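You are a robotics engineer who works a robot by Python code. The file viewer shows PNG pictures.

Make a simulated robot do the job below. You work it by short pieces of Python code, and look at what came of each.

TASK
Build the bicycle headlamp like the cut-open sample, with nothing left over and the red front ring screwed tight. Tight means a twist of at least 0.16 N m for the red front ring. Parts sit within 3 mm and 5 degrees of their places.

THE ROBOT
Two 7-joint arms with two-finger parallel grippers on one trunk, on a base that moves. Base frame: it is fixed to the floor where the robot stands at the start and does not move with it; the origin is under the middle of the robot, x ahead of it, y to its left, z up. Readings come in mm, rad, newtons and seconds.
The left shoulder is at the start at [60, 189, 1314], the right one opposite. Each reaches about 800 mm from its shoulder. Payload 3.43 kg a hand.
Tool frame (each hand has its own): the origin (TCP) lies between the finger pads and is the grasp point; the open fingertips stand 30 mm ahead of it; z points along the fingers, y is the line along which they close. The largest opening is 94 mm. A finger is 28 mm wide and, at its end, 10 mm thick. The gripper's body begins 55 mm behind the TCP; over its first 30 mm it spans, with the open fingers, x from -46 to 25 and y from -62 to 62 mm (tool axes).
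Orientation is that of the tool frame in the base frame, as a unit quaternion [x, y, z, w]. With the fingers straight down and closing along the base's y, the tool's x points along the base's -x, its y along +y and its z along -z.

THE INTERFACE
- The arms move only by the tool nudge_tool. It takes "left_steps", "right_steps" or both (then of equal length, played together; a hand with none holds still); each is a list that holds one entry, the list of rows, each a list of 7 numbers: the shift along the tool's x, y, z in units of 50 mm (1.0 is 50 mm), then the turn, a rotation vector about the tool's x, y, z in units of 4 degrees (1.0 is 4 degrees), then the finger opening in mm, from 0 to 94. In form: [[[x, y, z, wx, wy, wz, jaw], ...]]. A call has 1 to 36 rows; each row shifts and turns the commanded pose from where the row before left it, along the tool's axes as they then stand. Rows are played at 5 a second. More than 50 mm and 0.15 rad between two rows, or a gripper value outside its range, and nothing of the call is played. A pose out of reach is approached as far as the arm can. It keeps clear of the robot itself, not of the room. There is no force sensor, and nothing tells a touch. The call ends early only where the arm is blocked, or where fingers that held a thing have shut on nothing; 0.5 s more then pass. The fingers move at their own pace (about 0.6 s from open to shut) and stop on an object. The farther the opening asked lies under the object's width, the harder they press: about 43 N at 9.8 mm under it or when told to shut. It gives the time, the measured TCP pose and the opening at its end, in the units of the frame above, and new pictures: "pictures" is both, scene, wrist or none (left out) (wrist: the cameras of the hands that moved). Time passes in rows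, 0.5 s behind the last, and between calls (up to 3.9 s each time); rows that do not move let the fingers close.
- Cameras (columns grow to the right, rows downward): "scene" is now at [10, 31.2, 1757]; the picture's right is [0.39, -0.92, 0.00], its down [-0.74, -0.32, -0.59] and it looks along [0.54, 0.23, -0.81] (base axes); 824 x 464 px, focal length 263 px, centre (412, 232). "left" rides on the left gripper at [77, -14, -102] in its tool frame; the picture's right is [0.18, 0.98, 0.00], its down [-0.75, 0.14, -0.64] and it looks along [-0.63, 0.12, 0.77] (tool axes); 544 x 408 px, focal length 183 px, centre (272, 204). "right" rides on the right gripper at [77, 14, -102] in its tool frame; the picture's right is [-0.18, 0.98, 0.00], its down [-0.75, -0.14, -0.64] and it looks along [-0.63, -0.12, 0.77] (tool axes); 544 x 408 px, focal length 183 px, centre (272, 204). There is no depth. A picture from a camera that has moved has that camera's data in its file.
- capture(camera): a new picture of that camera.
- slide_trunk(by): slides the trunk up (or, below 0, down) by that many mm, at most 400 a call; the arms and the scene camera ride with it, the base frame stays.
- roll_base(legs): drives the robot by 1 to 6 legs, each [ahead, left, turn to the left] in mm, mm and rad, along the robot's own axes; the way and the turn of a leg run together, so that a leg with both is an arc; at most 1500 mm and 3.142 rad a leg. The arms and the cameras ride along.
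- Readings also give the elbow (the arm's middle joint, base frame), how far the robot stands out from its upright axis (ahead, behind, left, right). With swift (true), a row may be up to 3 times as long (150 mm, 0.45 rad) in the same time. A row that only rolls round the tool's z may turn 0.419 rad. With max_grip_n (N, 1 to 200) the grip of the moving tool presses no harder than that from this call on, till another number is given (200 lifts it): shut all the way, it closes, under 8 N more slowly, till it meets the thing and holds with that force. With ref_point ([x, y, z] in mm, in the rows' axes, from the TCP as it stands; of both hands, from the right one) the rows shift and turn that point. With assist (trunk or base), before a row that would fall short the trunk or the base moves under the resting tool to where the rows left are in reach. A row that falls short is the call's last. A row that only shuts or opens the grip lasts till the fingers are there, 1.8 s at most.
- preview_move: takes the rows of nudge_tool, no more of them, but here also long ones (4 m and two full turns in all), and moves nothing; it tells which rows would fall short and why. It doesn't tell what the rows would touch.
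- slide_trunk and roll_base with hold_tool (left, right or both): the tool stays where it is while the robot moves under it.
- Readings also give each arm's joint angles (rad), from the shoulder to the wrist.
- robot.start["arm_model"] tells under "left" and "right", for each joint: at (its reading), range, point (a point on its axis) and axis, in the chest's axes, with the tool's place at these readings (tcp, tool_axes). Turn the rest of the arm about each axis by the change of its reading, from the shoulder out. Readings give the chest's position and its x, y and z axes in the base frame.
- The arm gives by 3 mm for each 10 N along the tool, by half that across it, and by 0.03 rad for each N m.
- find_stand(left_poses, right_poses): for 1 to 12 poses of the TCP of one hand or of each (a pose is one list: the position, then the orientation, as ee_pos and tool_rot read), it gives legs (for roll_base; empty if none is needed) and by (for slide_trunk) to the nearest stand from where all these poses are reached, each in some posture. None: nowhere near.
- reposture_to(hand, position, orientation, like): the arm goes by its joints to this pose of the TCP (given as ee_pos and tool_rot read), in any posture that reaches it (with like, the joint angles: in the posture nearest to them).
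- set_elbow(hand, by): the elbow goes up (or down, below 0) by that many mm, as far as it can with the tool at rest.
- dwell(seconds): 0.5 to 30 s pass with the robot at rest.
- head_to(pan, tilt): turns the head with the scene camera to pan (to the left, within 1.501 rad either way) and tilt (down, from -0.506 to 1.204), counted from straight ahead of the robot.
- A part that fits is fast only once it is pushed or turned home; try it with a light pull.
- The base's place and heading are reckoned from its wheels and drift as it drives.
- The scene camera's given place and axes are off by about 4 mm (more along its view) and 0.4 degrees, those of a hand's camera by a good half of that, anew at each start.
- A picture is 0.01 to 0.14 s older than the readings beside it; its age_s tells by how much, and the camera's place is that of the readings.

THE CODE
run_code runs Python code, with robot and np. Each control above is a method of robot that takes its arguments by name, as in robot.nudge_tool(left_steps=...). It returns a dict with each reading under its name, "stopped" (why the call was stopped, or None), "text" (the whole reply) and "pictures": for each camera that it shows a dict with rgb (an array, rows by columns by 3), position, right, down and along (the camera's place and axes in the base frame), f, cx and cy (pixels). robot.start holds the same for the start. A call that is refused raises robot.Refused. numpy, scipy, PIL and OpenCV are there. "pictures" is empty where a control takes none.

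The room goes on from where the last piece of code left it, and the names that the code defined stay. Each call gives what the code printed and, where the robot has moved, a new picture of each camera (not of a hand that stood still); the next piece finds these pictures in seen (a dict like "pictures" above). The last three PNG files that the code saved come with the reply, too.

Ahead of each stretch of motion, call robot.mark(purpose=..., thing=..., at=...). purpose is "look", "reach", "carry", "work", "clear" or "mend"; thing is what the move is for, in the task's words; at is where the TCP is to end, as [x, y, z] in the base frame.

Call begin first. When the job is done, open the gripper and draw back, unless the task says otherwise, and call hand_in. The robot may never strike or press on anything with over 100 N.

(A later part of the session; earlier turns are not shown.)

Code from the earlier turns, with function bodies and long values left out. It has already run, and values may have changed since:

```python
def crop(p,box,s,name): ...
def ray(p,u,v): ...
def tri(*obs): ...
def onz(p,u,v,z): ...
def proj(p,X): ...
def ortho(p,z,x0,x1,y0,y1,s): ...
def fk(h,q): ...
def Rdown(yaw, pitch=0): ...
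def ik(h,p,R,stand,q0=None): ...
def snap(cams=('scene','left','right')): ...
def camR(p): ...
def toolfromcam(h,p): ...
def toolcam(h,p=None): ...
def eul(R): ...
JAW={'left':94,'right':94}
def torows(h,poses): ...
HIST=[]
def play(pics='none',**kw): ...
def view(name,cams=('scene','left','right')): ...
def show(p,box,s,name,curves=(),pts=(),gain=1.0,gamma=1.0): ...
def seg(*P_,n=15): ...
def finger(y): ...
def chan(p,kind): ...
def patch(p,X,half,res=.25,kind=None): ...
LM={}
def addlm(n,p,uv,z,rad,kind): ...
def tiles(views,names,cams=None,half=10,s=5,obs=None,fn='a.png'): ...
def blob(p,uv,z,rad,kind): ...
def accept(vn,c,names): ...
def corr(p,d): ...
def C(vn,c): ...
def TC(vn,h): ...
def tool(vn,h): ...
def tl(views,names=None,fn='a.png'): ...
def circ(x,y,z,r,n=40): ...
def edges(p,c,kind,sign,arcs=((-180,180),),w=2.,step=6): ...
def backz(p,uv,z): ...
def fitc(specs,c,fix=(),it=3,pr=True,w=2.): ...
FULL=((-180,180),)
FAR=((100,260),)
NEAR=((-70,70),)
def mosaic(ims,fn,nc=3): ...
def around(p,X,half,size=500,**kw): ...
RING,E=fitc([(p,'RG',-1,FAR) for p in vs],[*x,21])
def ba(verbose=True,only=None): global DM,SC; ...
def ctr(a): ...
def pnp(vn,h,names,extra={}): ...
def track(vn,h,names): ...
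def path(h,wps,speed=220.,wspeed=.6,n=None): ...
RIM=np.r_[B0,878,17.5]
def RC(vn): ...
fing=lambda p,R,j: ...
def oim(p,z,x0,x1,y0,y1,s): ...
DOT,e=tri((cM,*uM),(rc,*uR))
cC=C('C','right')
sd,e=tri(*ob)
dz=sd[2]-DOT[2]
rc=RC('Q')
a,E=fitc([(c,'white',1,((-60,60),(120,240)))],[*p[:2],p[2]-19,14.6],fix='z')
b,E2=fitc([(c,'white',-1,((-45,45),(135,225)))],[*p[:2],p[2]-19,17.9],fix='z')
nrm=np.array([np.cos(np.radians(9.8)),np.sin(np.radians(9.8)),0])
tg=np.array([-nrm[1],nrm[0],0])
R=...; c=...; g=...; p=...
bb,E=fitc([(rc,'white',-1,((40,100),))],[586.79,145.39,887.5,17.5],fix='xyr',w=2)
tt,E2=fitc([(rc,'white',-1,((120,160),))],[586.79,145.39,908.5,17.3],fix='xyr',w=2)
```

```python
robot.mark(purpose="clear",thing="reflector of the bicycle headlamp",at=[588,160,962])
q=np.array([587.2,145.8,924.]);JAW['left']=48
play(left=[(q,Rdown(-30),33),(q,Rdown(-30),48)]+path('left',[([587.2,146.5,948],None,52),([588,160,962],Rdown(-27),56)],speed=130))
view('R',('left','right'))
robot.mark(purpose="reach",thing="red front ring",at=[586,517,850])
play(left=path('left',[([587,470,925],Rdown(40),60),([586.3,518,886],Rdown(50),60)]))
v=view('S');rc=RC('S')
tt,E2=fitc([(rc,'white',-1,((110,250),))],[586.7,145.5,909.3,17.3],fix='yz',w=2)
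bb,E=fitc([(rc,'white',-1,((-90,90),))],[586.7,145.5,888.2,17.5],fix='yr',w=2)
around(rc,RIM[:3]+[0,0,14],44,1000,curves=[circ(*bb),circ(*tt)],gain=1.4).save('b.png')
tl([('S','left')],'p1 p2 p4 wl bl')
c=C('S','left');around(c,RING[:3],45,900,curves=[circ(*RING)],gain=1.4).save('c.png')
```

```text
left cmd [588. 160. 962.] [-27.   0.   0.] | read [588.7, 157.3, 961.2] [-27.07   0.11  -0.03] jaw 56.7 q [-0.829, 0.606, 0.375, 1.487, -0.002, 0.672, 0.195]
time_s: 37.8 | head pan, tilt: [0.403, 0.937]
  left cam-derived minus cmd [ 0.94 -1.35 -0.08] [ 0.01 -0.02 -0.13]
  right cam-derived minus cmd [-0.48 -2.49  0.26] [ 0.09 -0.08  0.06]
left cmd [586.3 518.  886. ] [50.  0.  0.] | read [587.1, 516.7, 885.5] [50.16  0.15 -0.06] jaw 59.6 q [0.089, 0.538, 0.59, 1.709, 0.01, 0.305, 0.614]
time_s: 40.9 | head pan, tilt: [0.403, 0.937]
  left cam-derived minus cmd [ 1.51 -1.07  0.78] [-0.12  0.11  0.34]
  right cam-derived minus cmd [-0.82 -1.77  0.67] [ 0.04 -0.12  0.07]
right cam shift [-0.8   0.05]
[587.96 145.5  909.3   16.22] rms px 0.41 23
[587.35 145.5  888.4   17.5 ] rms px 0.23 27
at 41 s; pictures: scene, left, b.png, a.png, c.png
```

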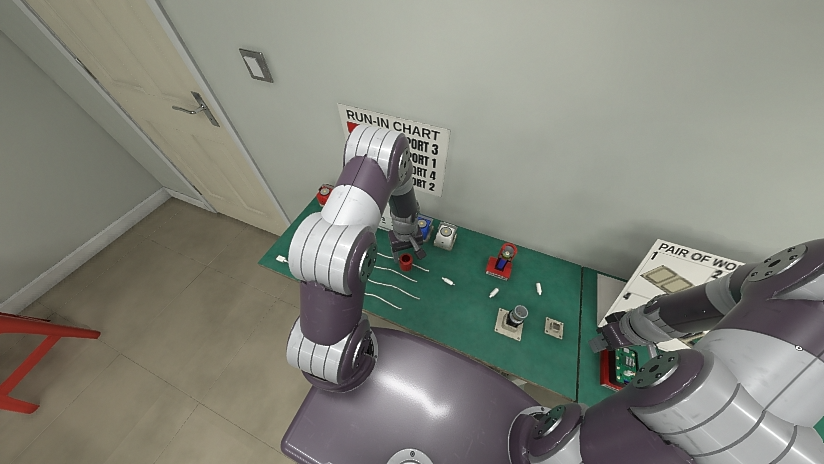

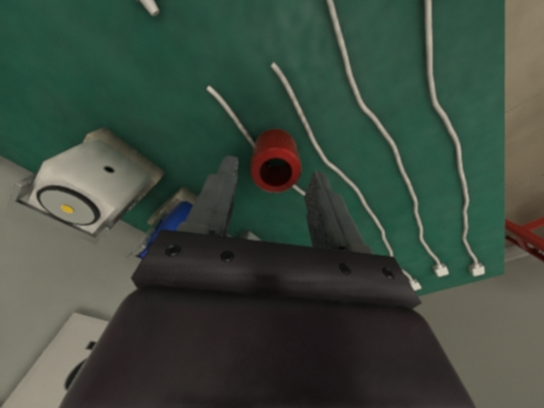

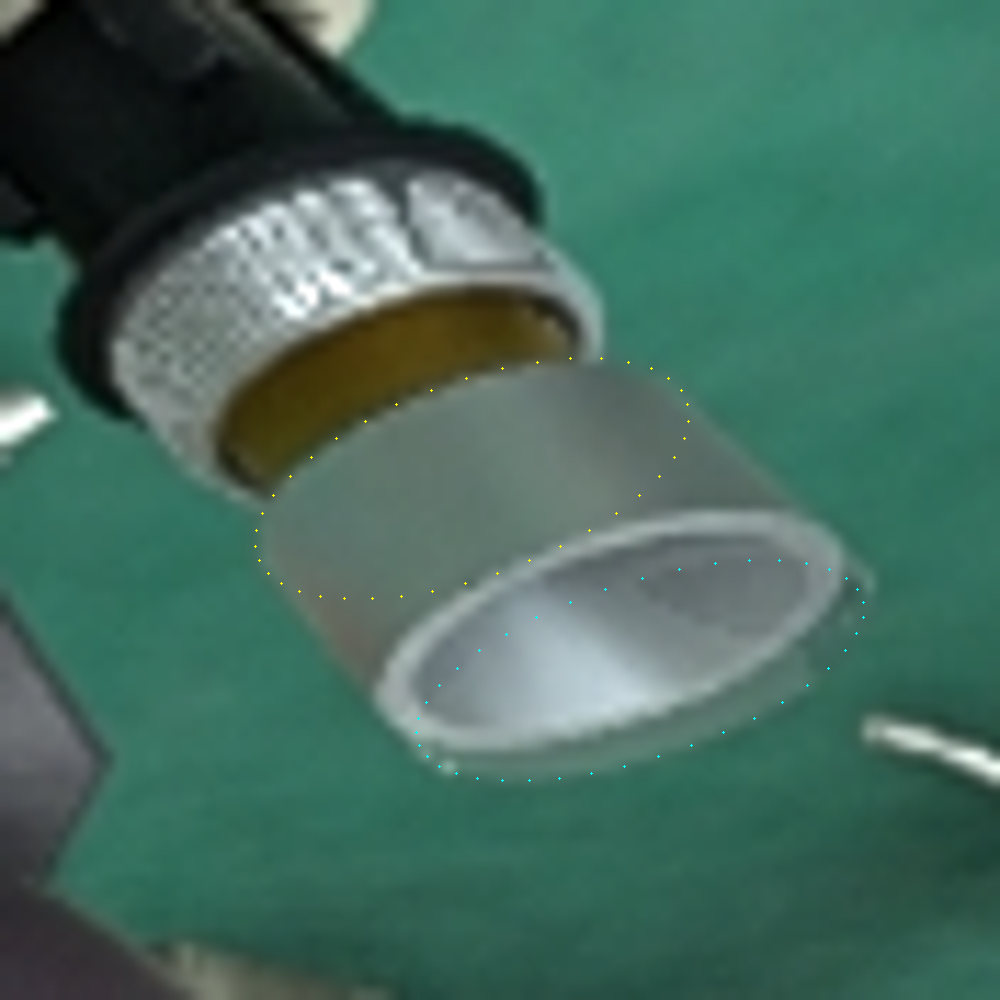

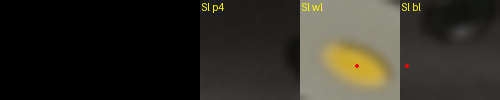

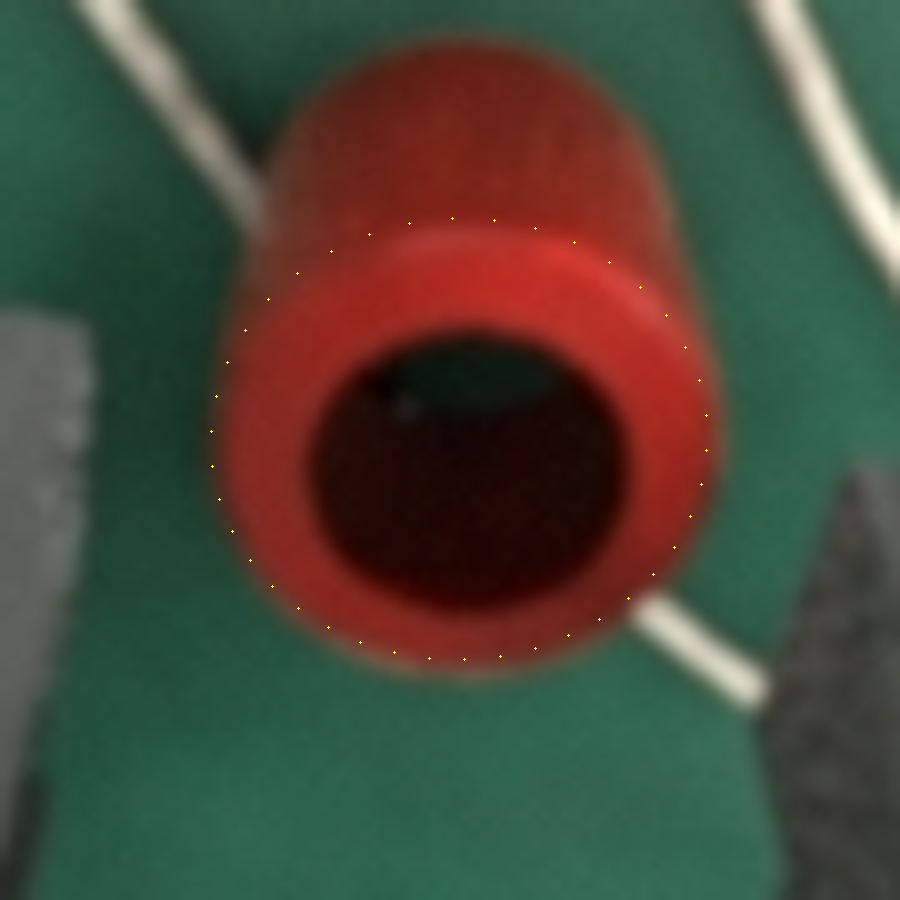

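```python
p,R=pnp('S','left','wl');c=C('S','left')
vs=[C('A1','right'),C('A2','right'),C('A1','left'),C('A2','left')]
H0,E=fitc([(q,'R',1,FULL) for q in vs],[586,517.5,847,13.6])
O0,E=fitc([(q,'RG',-1,FAR) for q in vs],[*H0[:2],845,21.5],fix='xy')
Bo,E=fitc([(q,'RG',-1,NEAR) for q in vs],[*H0[:2],798,22],fix='xy')
H1,E=fitc([(c,'R',1,FULL)],H0,fix='z',w=3)
O1,E=fitc([(c,'RG',-1,FAR)],[*H1[:2],845,22],fix='xy')
B1,E=fitc([(c,'RG',-1,NEAR)],[*H1[:2],798,22],fix='xy')
B2,E=fitc([(c,'RG',-1,NEAR)],[*H1[:2],798.5,22],fix='zr')
print('ring minus tool',H1[:3]-p)
p2,R2=track('R','left','s1 s2 s3 p1');cR=C('R','left')
a,E=fitc([(cR,'white',1,((-60,60),(120,240)))],[586.7,145.5,906,14.6],fix='z')
b,E2=fitc([(cR,'white',-1,((-60,60),(120,240)))],[586.7,145.5,906,17.8],fix='z')
RF,E2=fitc([(cR,'white',-1,((-60,60),(120,240))),(rc,'white',-1,FULL)],[586.7,145.5,906,17.6])
mosaic([around(q,RF[:3],36,700,curves=[circ(*RF)],gain=1.4) for q in (cR,rc)],'a.png')
```

```text
S left tool [587.3  515.63 885.84] [50.31  0.18  0.01] minus cmd [ 1.   -2.37 -0.16] d [-0.16 -1.62 -0.16  0.37 -0.16  0.42] {'wl': 0.0}
[585.12 517.09 845.59  13.57] rms px 0.23 240
[585.12 517.09 844.98  21.65] rms px 0.24 108
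[585.12 517.09 797.3   21.73] rms px 0.23 96
[585.49 516.94 845.59  13.91] rms px 0.18 60
[585.49 516.94 845.02  21.27] rms px 0.33 27
[585.49 516.94 799.61  22.56] rms px 0.3 24
[585.28 516.75 798.5   22.  ] rms px 0.25 24
ring minus tool [ -1.81   1.31 -40.25]
R left tool [587.62 158.91 961.33] [-27.06   0.03  -0.01] minus cmd [-0.38 -1.09 -0.67] d [-0.17 -1.29 -0.4   0.93  0.44 -1.09] {'s1': 0.2, 's2': 0.0, 's3': 0.3, 'p1': 0.5}
[587.06 145.95 906.    14.46] rms px 0.12 40
[587.54 145.75 906.    17.79] rms px 0.25 40
[587.68 145.61 905.31  17.58] rms px 0.39 100
at 41 s; pictures: a.png
```

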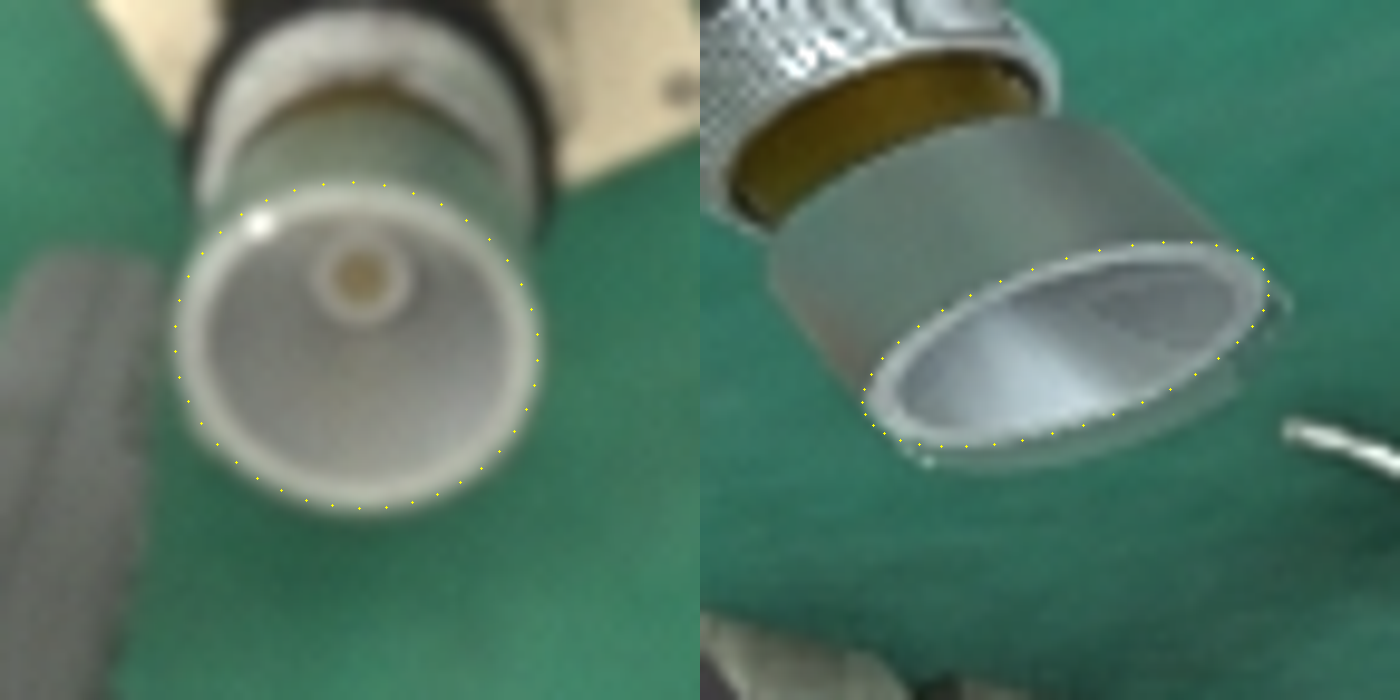

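```python
ps=path('left',[([584.4,519,874],None,58),([584.3,519,850],None,55)],speed=70)
play(left=ps+[(ps[-1][0],ps[-1][1],0)],max_grip_n=20)
v=view('T',('left',));p,R=track('T','left','wl')
c=C('T','left')
H2,E=fitc([(c,'R',1,FULL)],[*p[:2],846,13.8],fix='z',w=3)
B3,E2=fitc([(c,'RG',-1,((-45,45),))],[*p[:2],798.3,22],fix='zr',w=3)
print('in tool',R.T@(H2[:3]-p),R.T@(B3[:3]-p))
around(c,H2[:3]-[0,0,15],50,900,curves=[circ(*H2),circ(*B3)],gain=1.5).save('c.png')
```

```text
left cmd [584.3 519.  850. ] [50.  0.  0.] | read [583.5, 516.8, 850.0] [50.16 -0.36 -0.04] jaw 43.4 q [0.091, 0.628, 0.627, 1.658, -0.016, 0.222, 0.639]
time_s: 43.0 | head pan, tilt: [0.403, 0.937]
  left cam-derived minus cmd [-0.85  0.34  0.67] [ 0.35 -0.23  0.31]
T left tool [583.21 517.   850.26] [50.27 -0.4   0.03] minus cmd [-1.09 -2.    0.26] d [-0.84 -1.88 -1.09  0.24 -0.66  0.5 ] {'wl': 0.0}
[583.35 517.87 846.    14.03] rms px 0.2 60
[583.26 517.86 798.3   22.  ] rms px 0.24 15
in tool [-0.73  0.44  4.27] [-0.32  0.47 51.97]
at 43 s; pictures: scene, left, c.png
```

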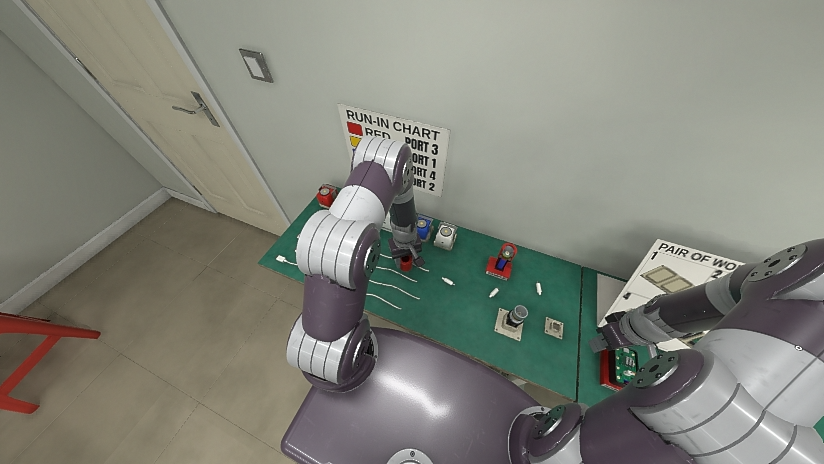

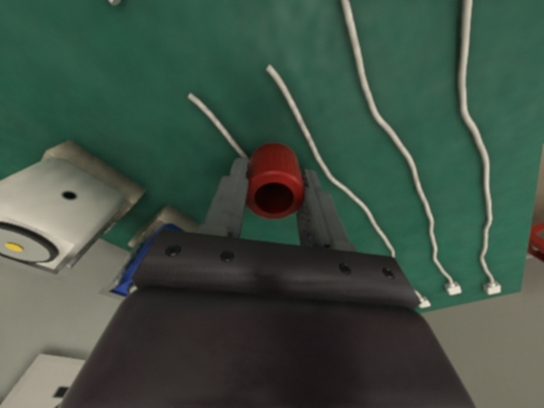

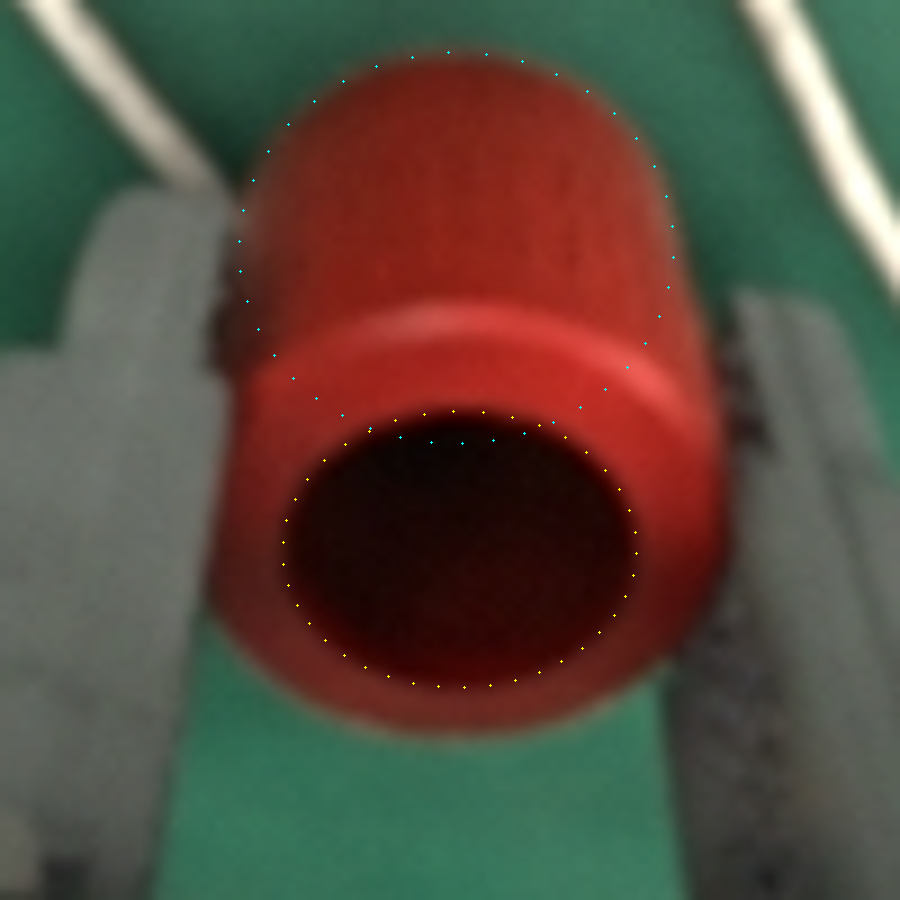

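```python
robot.mark(purpose="carry",thing="red front ring",at=[587,145.5,925])
play(left=path('left',[([584.5,516,878],Rdown(52),None),([586,320,978],Rdown(88),None),([587.7,162,986],Rdown(115),None),([587.8,146.8,968],Rdown(118),None)]))
v=view('U');tl([('U','left')],'s1 s2 s3 s4 t1 t2 t3 t4 p1 p2 p3 wl bl')
rc=RC('U');c=C('U','left')
around(rc,RIM[:3]+[0,0,30],64,1000,gain=1.4).save('b.png')
around(c,RIM[:3]+[0,0,30],50,900,gain=1.4).save('c.png')
```

```text
left cmd [587.8 146.8 968. ] [118.   0.   0.] | read [586.9, 146.1, 967.4] [118.25  -0.26   0.02] jaw 43.3 q [-0.852, 0.609, 0.377, 1.443, -0.003, 0.714, 2.754]
time_s: 45.9 | head pan, tilt: [0.401, 0.937]
  left cam-derived minus cmd [ 0.38 -1.04 -1.25] [0.22 0.02 0.18]
  right cam-derived minus cmd [-0.47 -2.14  0.34] [ 0.06 -0.09  0.07]
right cam shift [-0.2   0.14]
at 46 s; pictures: scene, left, a.png, b.png, c.png
```

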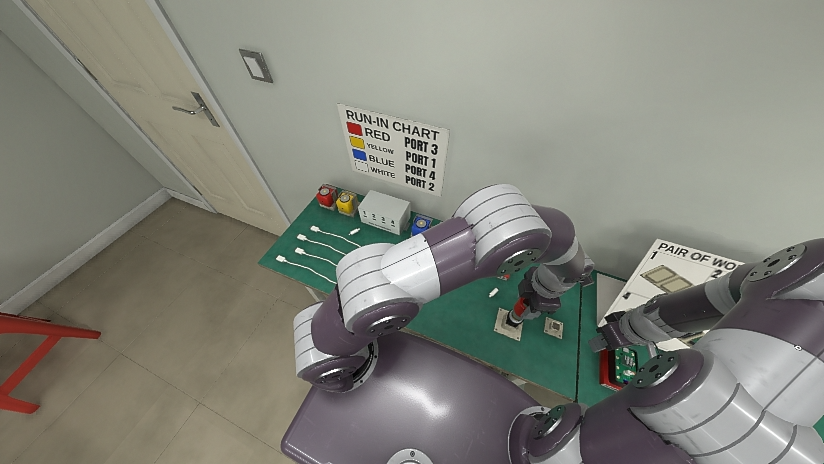

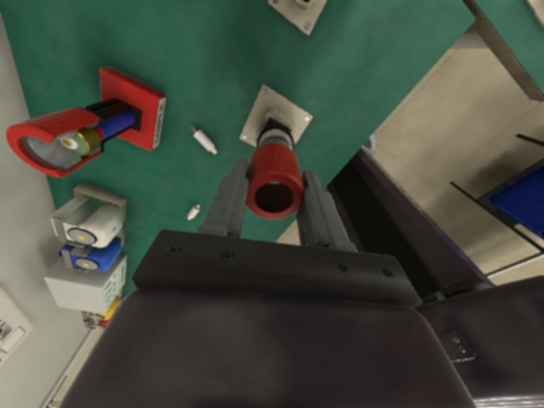

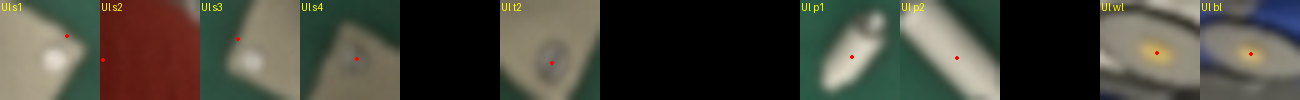

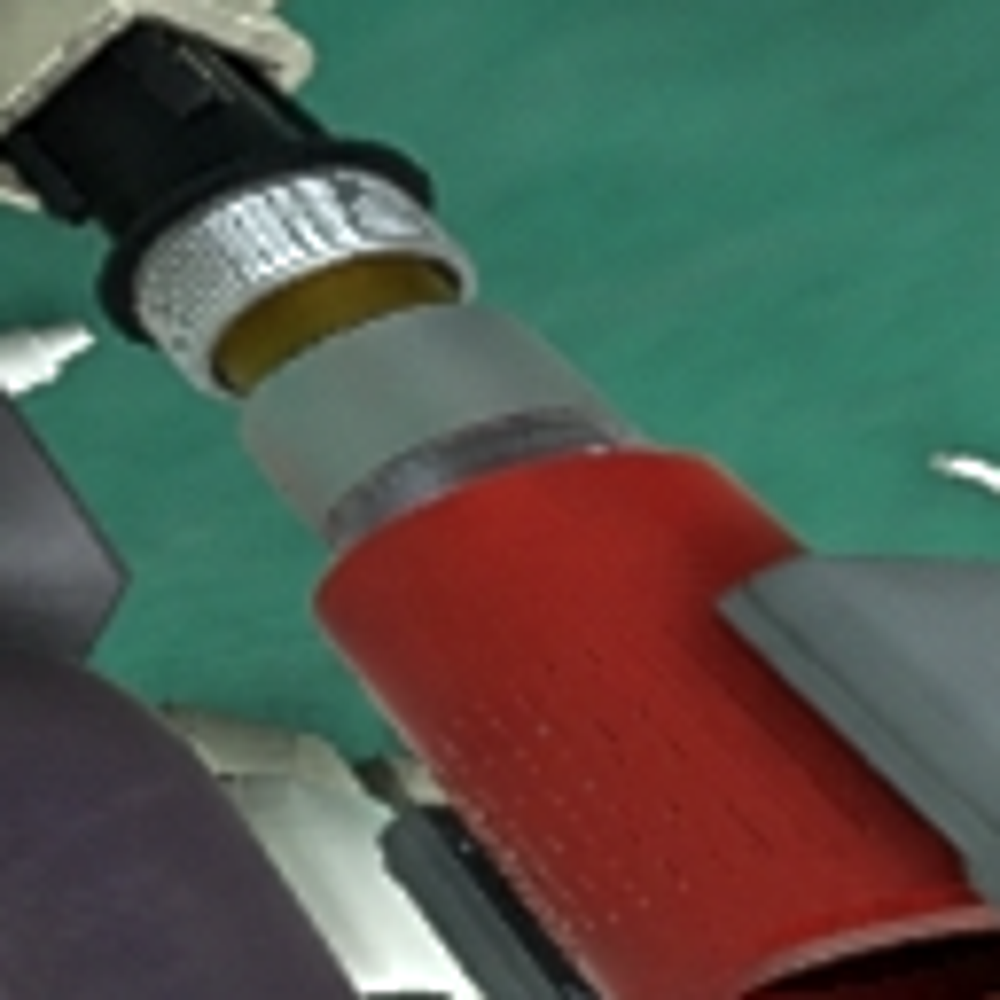

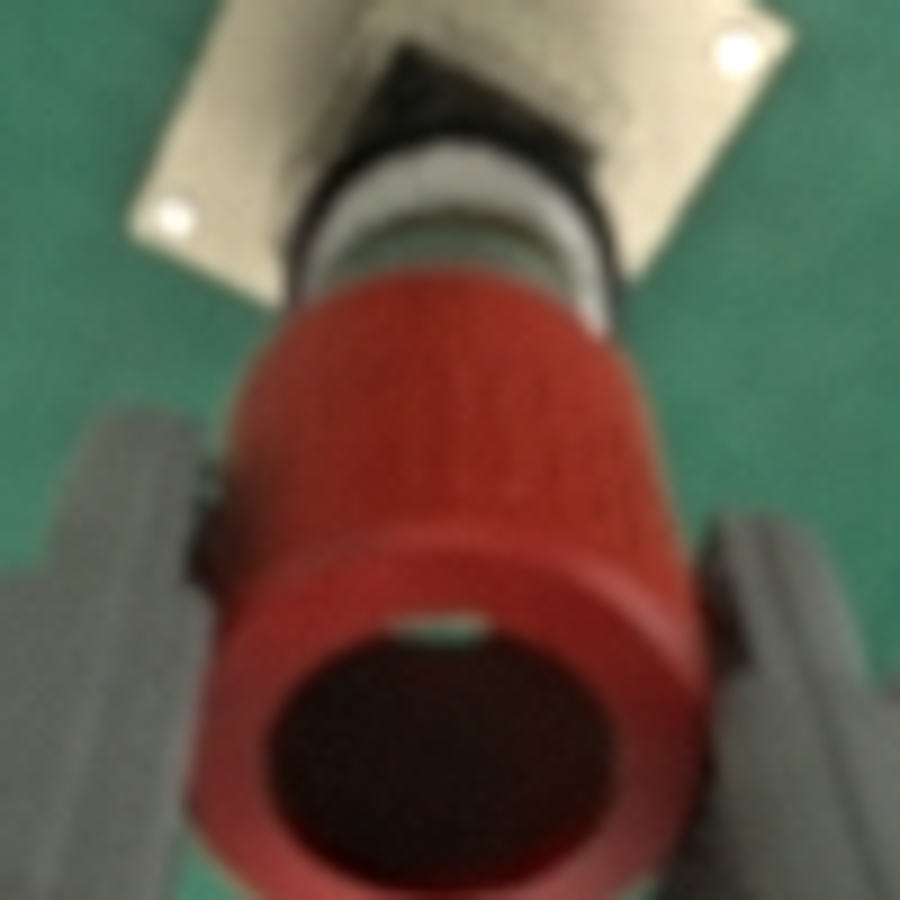

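```python
LM['sd']=dict(X=sd,rad=6,kind='yellow')
ex={n:blob(c,proj(c,LM[n]['X'])+[.6,1.6],801,5,'nub') for n in ('s1','s3')};ex['sd']=blob(c,proj(c,sd),sd[2],6,'yellow')
p,R=pnp('U','left','s4 t2 p1 p2 wl bl',ex);c=C('U','left')
g=p+R@[-.32,.47,52];print('ring bottom by tool',g)
RBm,E=fitc([(c,'RG',-1,((-60,60),)),(rc,'RG',-1,((-85,85),))],[*g,22.2],w=3)
print('z fixed');fitc([(c,'RG',-1,((-60,60),)),(rc,'RG',-1,((-85,85),))],[*g,22.2],w=3,fix='z')
print('right only');fitc([(rc,'RG',-1,((-85,85),))],[*g,22.2],w=3,fix='zr')
print('left only');fitc([(c,'RG',-1,((-60,60),))],[*g,22.2],w=3,fix='zr')
print('refl bottom right');rb,_=fitc([(rc,'white',-1,((-90,90),))],[587.3,145.6,888.3,17.5],fix='zr')
print('thread foot');TH,E2=fitc([(c,'Y',-1,((-70,70),)),(rc,'Y',-1,((-80,80),)),(cR,'Y',-1,((-70,70),))],[586.6,145.4,863.5,18.3])
for q in (c,rc,cR): fitc([(q,'Y',-1,((-70,70),))],TH,fix='zr')
around(rc,RIM[:3]+[0,0,30],64,1000,gain=1.4,curves=[circ(*RBm),circ(*rb),circ(*TH),circ(*RBm[:2],RBm[2]+24,RBm[3]),circ(*RBm[:2],RBm[2]+46,RBm[3])]).save('b.png')
around(c,RIM[:3]+[0,0,30],40,900,gain=1.4,curves=[circ(*RBm),circ(*rb),circ(*TH)]).save('c.png')
```

```text
U left tool [589.43 144.92 966.61] [118.29  -0.14  -0.13] minus cmd [ 1.63 -1.88 -1.39] d [-0.53 -1.04 -0.81  1.17  0.75 -1.79] {'s4': 0.5, 't2': 0.2, 'p1': 0.3, 'p2': 0.1, 'wl': 0.0, 'bl': 0.2, 's1': 0.4, 's3': 0.3, 'sd': 0.2}
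ring bottom by tool [588.9  145.15 914.61]
[589.   144.82 914.22  21.6 ] rms px 0.23 49
z fixed
[588.91 144.54 914.61  21.75] rms px 0.36 49
right only
[589.13 144.75 914.61  22.2 ] rms px 0.37 29
left only
[588.69 145.4  914.61  22.2 ] rms px 0.23 20
refl bottom right
[587.36 146.05 888.3   17.5 ] rms px 0.25 29
thread foot
[586.45 145.23 865.78  18.85] rms px 0.38 72
[586.48 145.12 865.78  18.85] rms px 0.26 24
[586.93 144.87 865.78  18.85] rms px 0.85 21
[586.4  145.28 865.78  18.85] rms px 0.11 24
at 46 s; pictures: b.png, c.png
```

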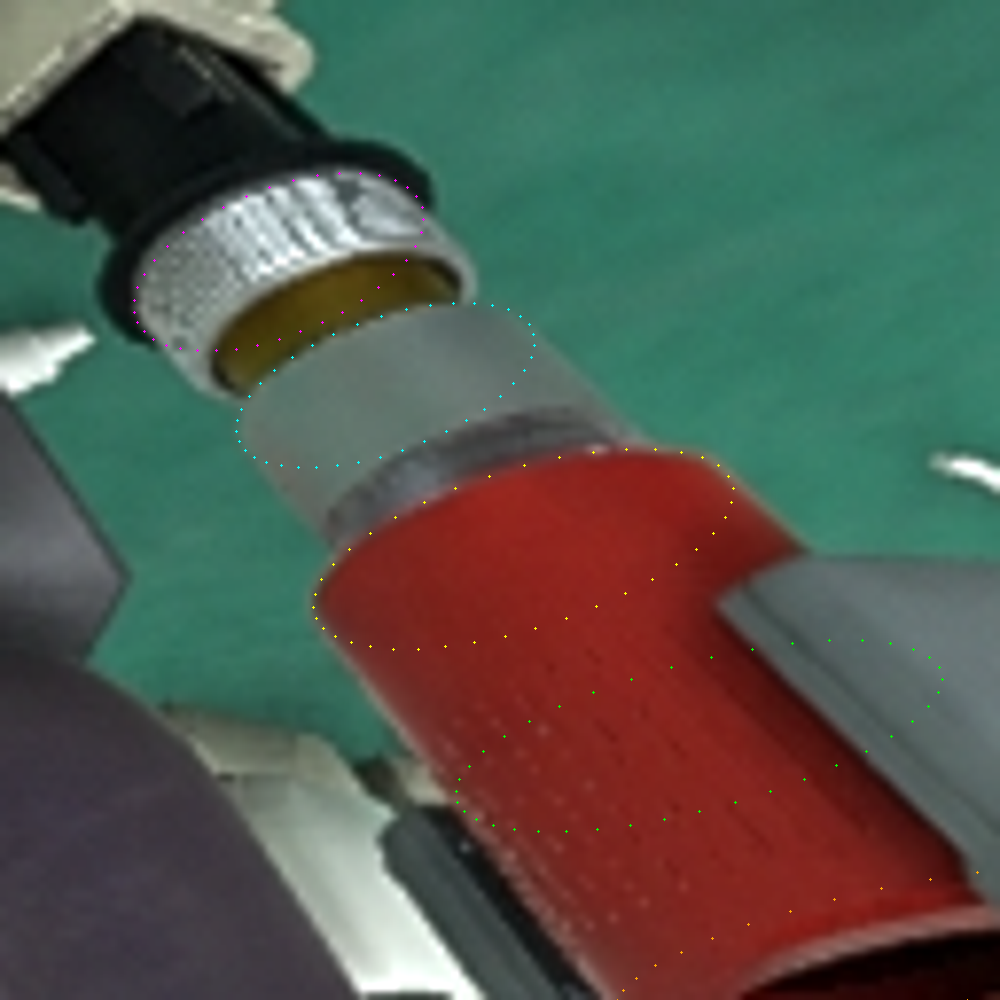

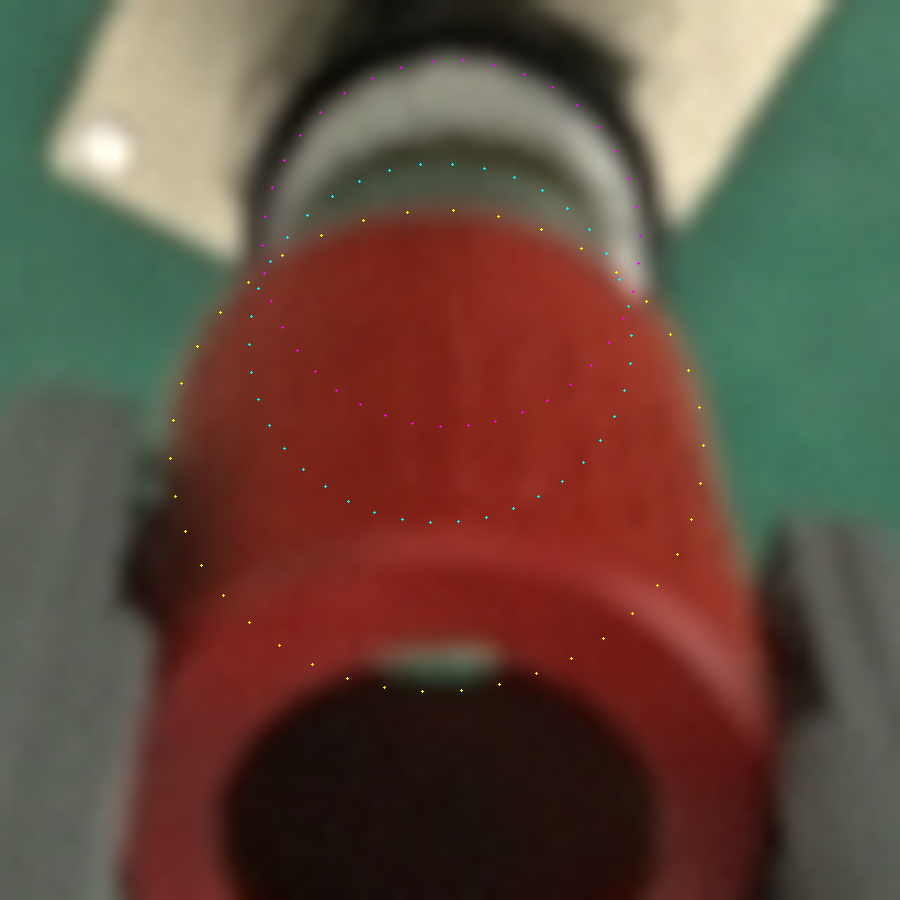

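```python
play(left=path('left',[([585.7,147.3,965],None,None),([585.4,147.1,937.5],None,None)],speed=30))
def ringfit(vn,zg,pr=True):
    rc=RC(vn);return rc,fitc([(rc,'RG',-1,((-85,85),))],[586.6,145.25,zg,21.7],w=3,fix='yr',pr=pr)[0]
v=view('W',('left','right'));c=C('W','left')
ex={n:blob(c,proj(c,LM[n]['X'])+[.6,1.6],801,5,'nub') for n in ('s1','s3')}
tl([('W','left')],'s1 s3 s4 p1 p2 wl bl sd')
p,R=pnp('W','left','s4 p1 p2 wl',ex);c=C('W','left');g=p+R@[-.32,.47,52.3];print(g)
rc,rb=ringfit('W',g[2])
RBm,E=fitc([(c,'RG',-1,((-60,60),)),(rc,'RG',-1,((-85,85),))],[*g,21.7],w=3)
around(rc,RIM[:3]+[0,0,20],56,900,gain=1.4,curves=[circ(*RBm),circ(*TH)]).save('b.png')
around(c,RIM[:3]+[0,0,30],45,900,gain=1.4,curves=[circ(*RBm),circ(*TH)]).save('c.png')
```

```text
left cmd [585.4 147.1 937.5] [118.   0.   0.] | read [585.2, 145.3, 936.3] [118.25  -0.26   0.02] jaw 43.3 q [-0.855, 0.663, 0.407, 1.429, -0.003, 0.644, 2.758]
time_s: 47.7 | head pan, tilt: [0.403, 0.937]
  left cam-derived minus cmd [-0.28  0.41 -0.17] [0.36 0.17 0.18]
  right cam-derived minus cmd [-0.57 -2.32  0.36] [ 0.08 -0.09  0.07]
W left tool [586.59 145.02 934.66] [118.22  -0.39  -0.07] minus cmd [ 1.19 -2.08 -2.84] d [ 0.45 -3.86  0.19  0.33 -0.2  -0.99] {'s4': 1.5, 'p1': 0.1, 'p2': 0.4, 'wl': 0.1, 's1': 0.6, 's3': 0.5}
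[585.91 145.43 882.36]
right cam shift [-0.33  0.16]
[586.67 145.25 882.9   21.7 ] rms px 0.28 29
[586.44 144.96 882.85  21.39] rms px 0.38 49
at 48 s; pictures: scene, left, a.png, b.png, c.png
```

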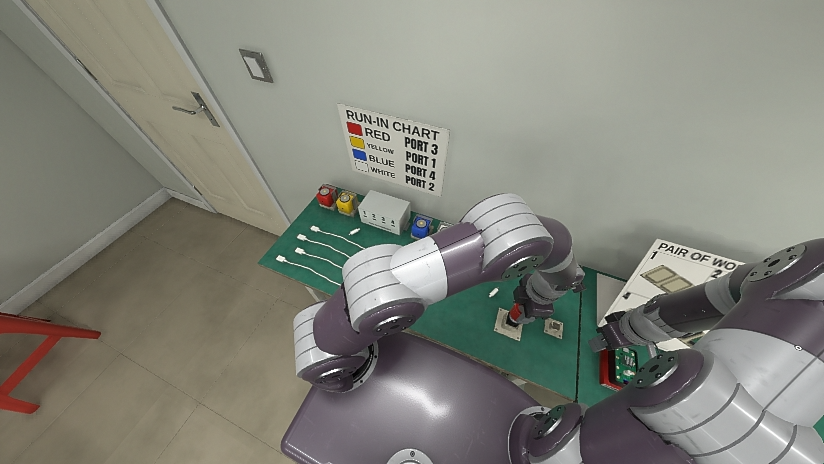

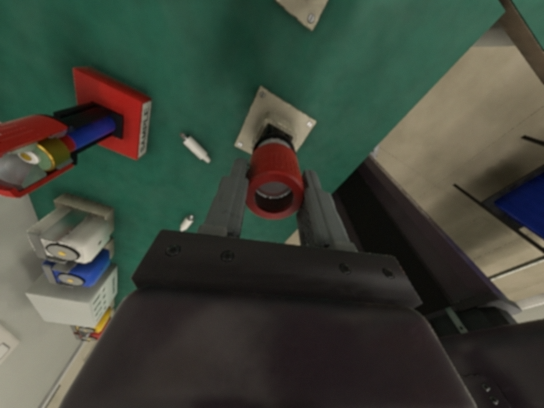

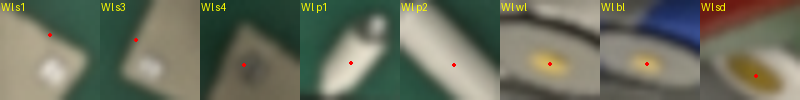

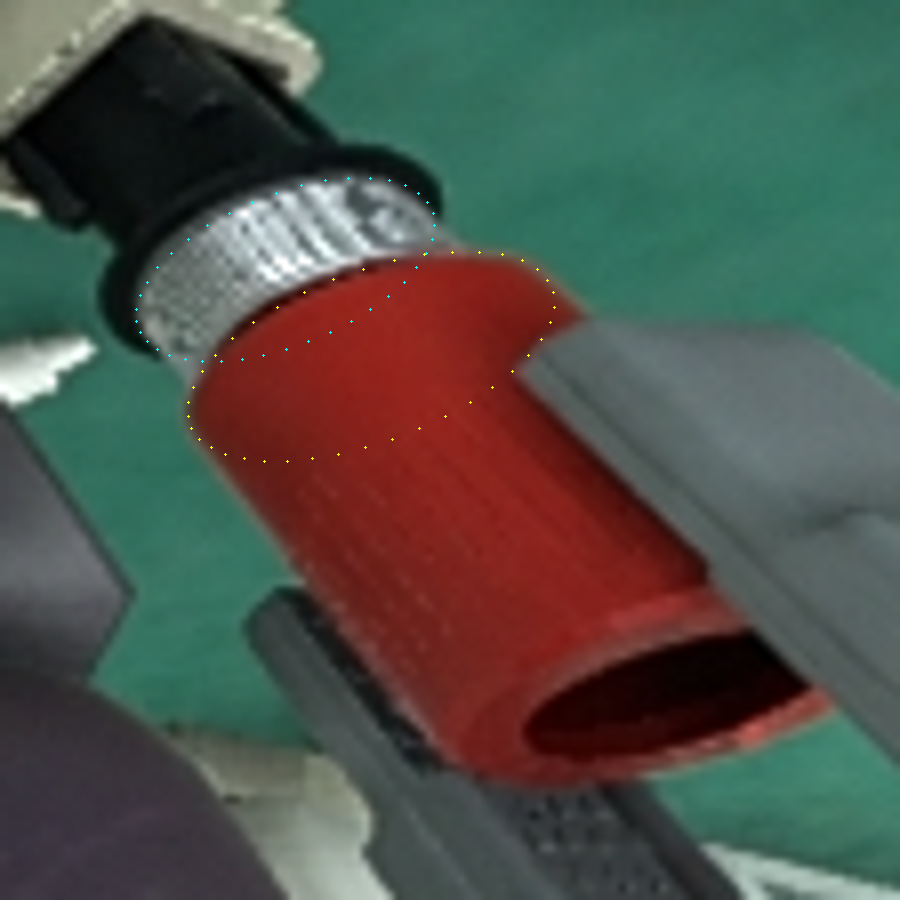

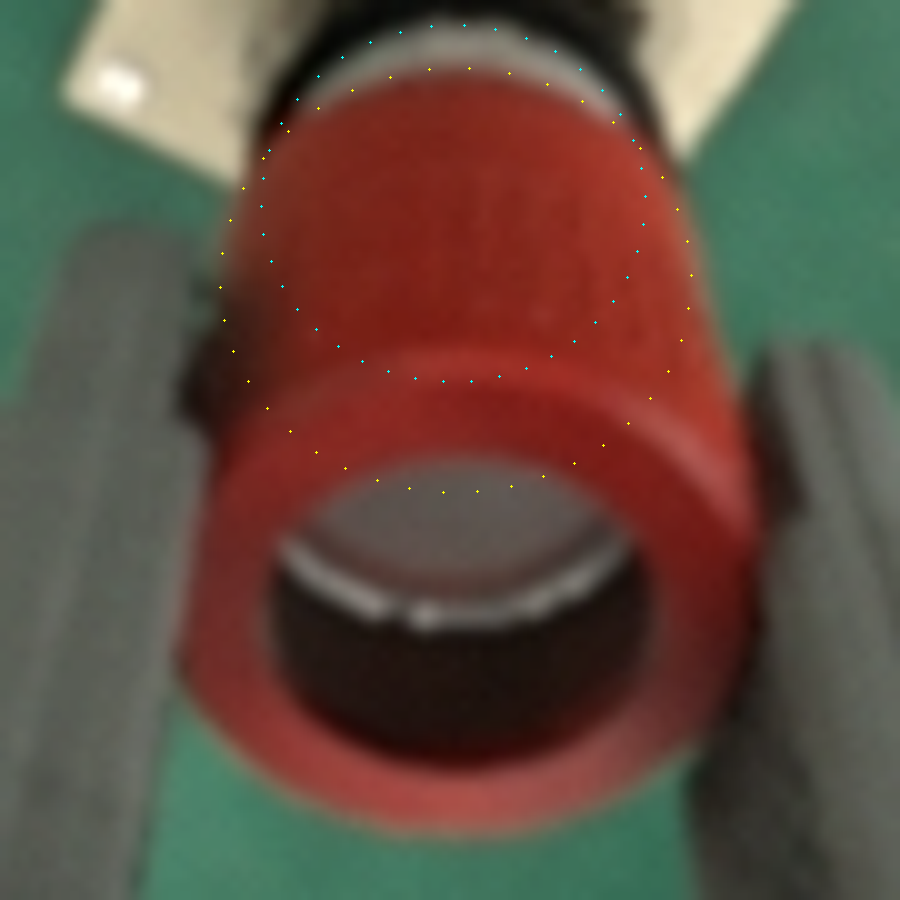

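```python
play(left=path('left',[([585.6,147.1,927.5],None,None)],speed=18))
def inhand(vn):
    c=C(vn,'left');p,R=tool(vn,'left')
    a,_=fitc([(c,'RG',1,FULL)],[*(p+R@[-.7,.4,4.3]),14],fix='z',w=3,pr=False);print('hole in tool',R.T@(a[:3]-p),a[3])
v=view('X',('left','right'));rc,rb=ringfit('X',875);inhand('W');inhand('X')
around(rc,RIM[:3]+[0,0,15],56,900,gain=1.4,curves=[circ(*rb),circ(*TH)]).save('b.png')
```

```text
left cmd [585.6 147.1 927.5] [118.   0.   0.] | read [586.2, 144.3, 927.4] [118.15  -0.41  -0.02] jaw 43.3 q [-0.853, 0.686, 0.412, 1.417, -0.003, 0.63, 2.756]
time_s: 48.7 | head pan, tilt: [0.403, 0.937]
  left cam-derived minus cmd [ 0.96 -2.16 -0.79] [0.23 0.07 0.11]
  right cam-derived minus cmd [-0.66 -2.31  0.36] [ 0.08 -0.09  0.07]
right cam shift [-0.44  0.25]
[587.43 145.25 874.12  21.7 ] rms px 0.29 29
hole in tool [-0.25  0.32  4.3 ] 14.141106310017387
hole in tool [-0.2   0.32  4.3 ] 14.155412349778041
at 49 s; pictures: scene, left, b.png
```

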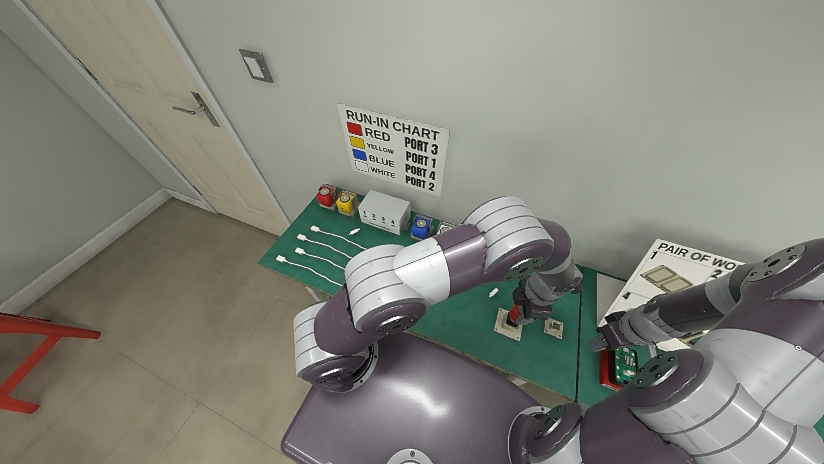

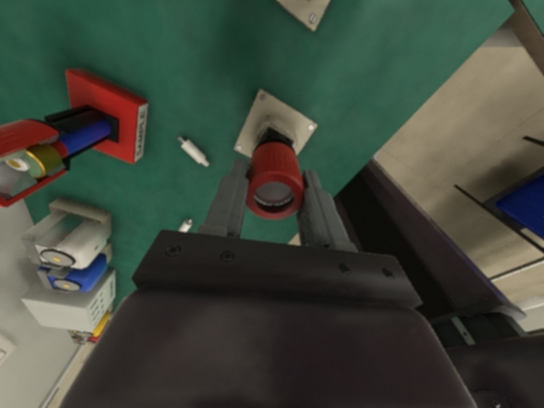

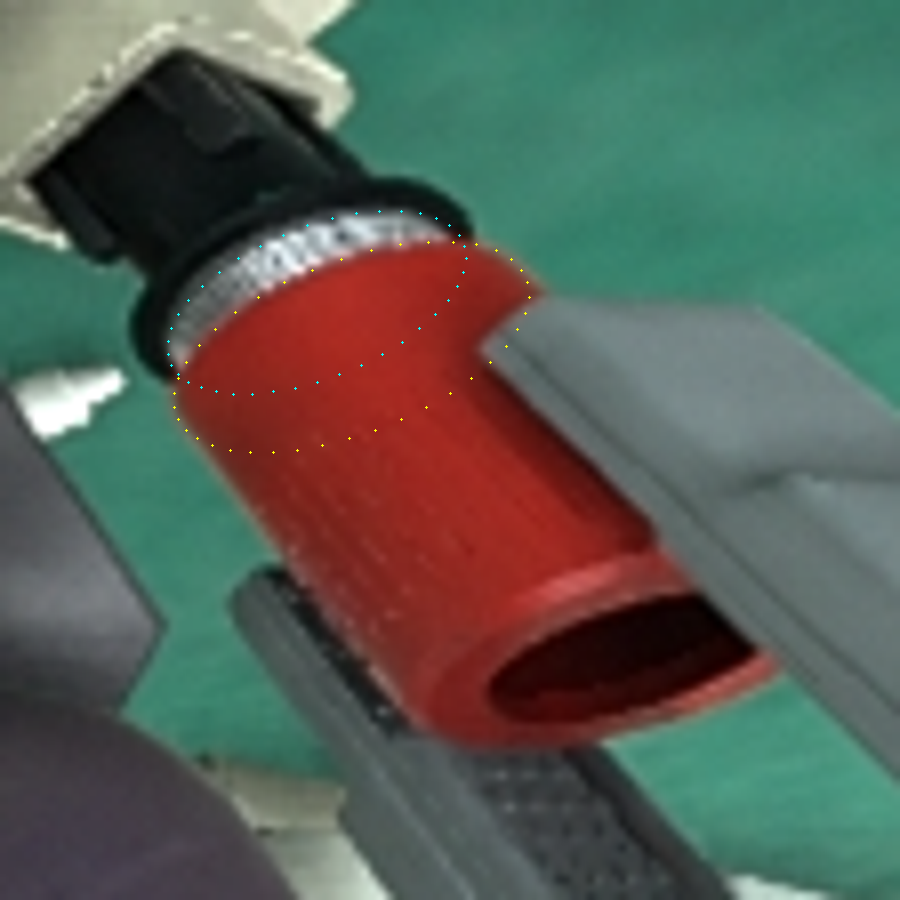

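```python
robot.mark(purpose="work",thing="red front ring",at=[586,145.5,918])
play(left=path('left',[([585.2,147.1,924.8],None,None)],speed=15))
v=view('Y',('left','right'));rc,rb=ringfit('Y',873);inhand('Y')
for k in (-3,-2,-1):
    r=HIST[k][1];print(fk('left',r['left_joint angles'])[0],HIST[k][0]['left'][0])
around(rc,RIM[:3]+[0,0,15],56,900,gain=1.4,curves=[circ(*rb),circ(*TH)]).save('b.png')
```

```text
left cmd [585.2 147.1 924.8] [118.   0.   0.] | read [585.7, 147.2, 924.1] [118.25  -0.3    0.18] jaw 43.3 q [-0.853, 0.689, 0.414, 1.417, -0.002, 0.625, 2.754]
time_s: 49.3 | head pan, tilt: [0.403, 0.937]
  left cam-derived minus cmd [ 0.51 -1.91  1.1 ] [0.23 0.19 0.16]
  right cam-derived minus cmd [-0.75 -2.31  0.37] [ 0.08 -0.1   0.07]
right cam shift [-0.46  0.29]
[586.87 145.25 871.58  21.7 ] rms px 0.36 29
hole in tool [-0.28  0.36  4.3 ] 14.21318317135009
[ 350.02 -146.48 -229.24] [585.4 147.1 937.5]
[ 351.02 -146.27 -238.91] [585.6 147.1 927.5]
[ 350.65 -146.03 -240.93] [585.2 147.1 924.8]
at 49 s; pictures: scene, b.png
```

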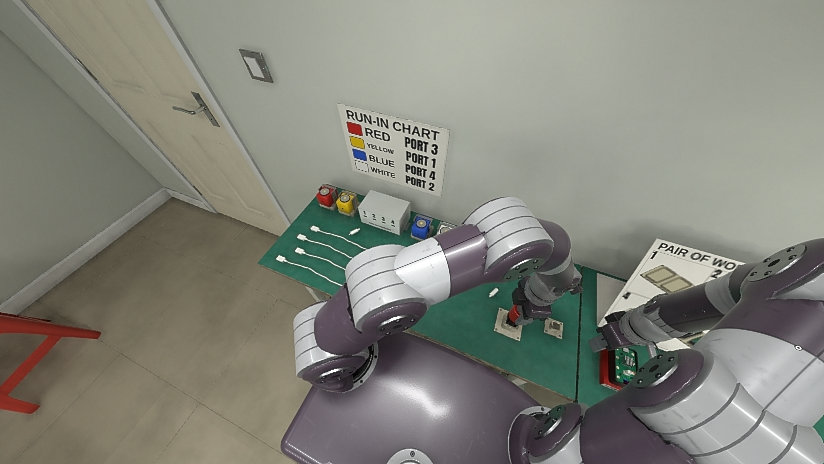

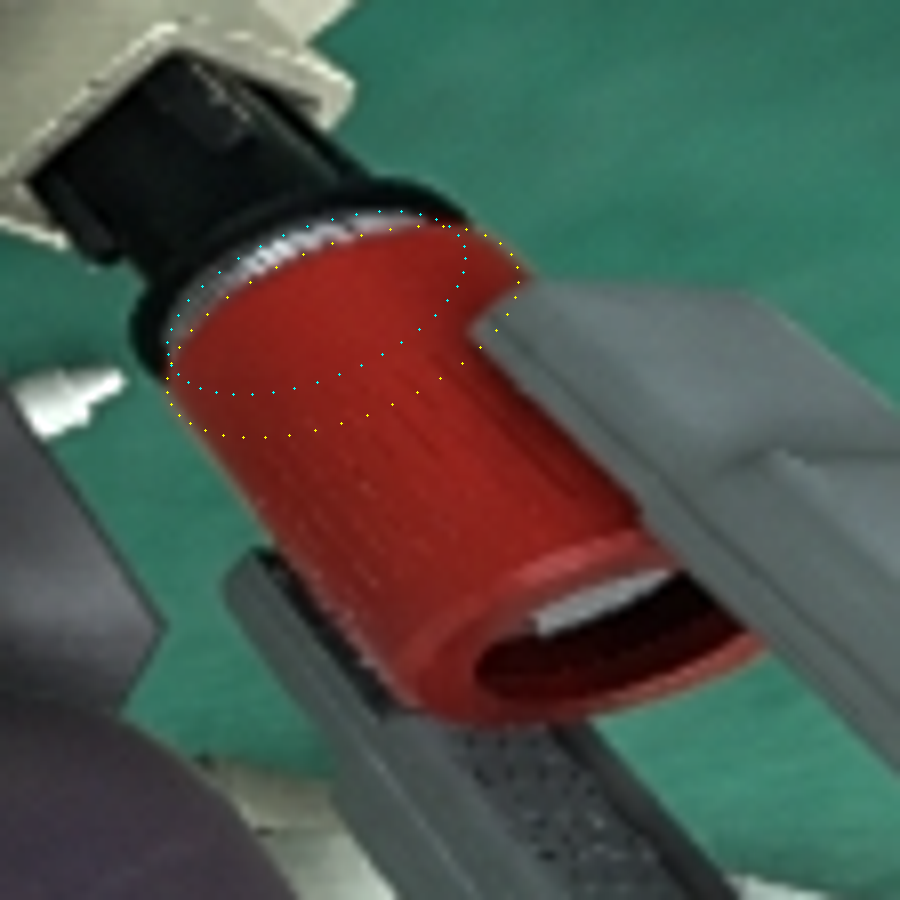

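```python
play(left=path('left',[([585.0,147.1,920.3],None,None)],speed=15))
v=view('Z',('left','right'));rc,rb=ringfit('Z',869);inhand('Z')
def fkrep(k=-1):
    r=HIST[k][1];a,b,_=fk('left',r['left_joint angles']);cp,cR_=HIST[k][0]['left']
    print('fk',a,'z - cmd',round(a[2]+1166.5-cp[2],2),'yaw - cmd',round((eul(b)[0]+9.35-eul(cR_)[0]+180)%360-180,2))
for k in (-4,-3,-2,-1): fkrep(k)
around(rc,RIM[:3]+[0,0,15],56,900,gain=1.4,curves=[circ(*rb),circ(*TH)]).save('b.png')
```

```text
left cmd [585.  147.1 920.3] [118.   0.   0.] | read [584.8, 144.5, 924.4] [118.15  -0.31  -0.08] jaw 43.5 q [-0.857, 0.693, 0.414, 1.412, -0.007, 0.627, 2.761]
time_s: 50.1 | head pan, tilt: [0.403, 0.937]
  left cam-derived minus cmd [-1.15 -1.35  3.8 ] [0.36 0.01 0.13]
  right cam-derived minus cmd [-2.51 -0.16  0.45] [ 0.12 -0.05  0.04]
right cam shift [-0.86  0.28]
[586.82 145.25 871.14  21.7 ] rms px 0.35 29
hole in tool [-0.28  0.36  4.3 ] 14.190609494546516
fk [ 350.02 -146.48 -229.24] z - cmd -0.24 yaw - cmd 0.25
fk [ 351.02 -146.27 -238.91] z - cmd 0.09 yaw - cmd 0.25
fk [ 350.65 -146.03 -240.93] z - cmd 0.77 yaw - cmd 0.18
fk [ 350.19 -147.29 -241.78] z - cmd 4.42 yaw - cmd 0.12
at 50 s; pictures: scene, b.png
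```

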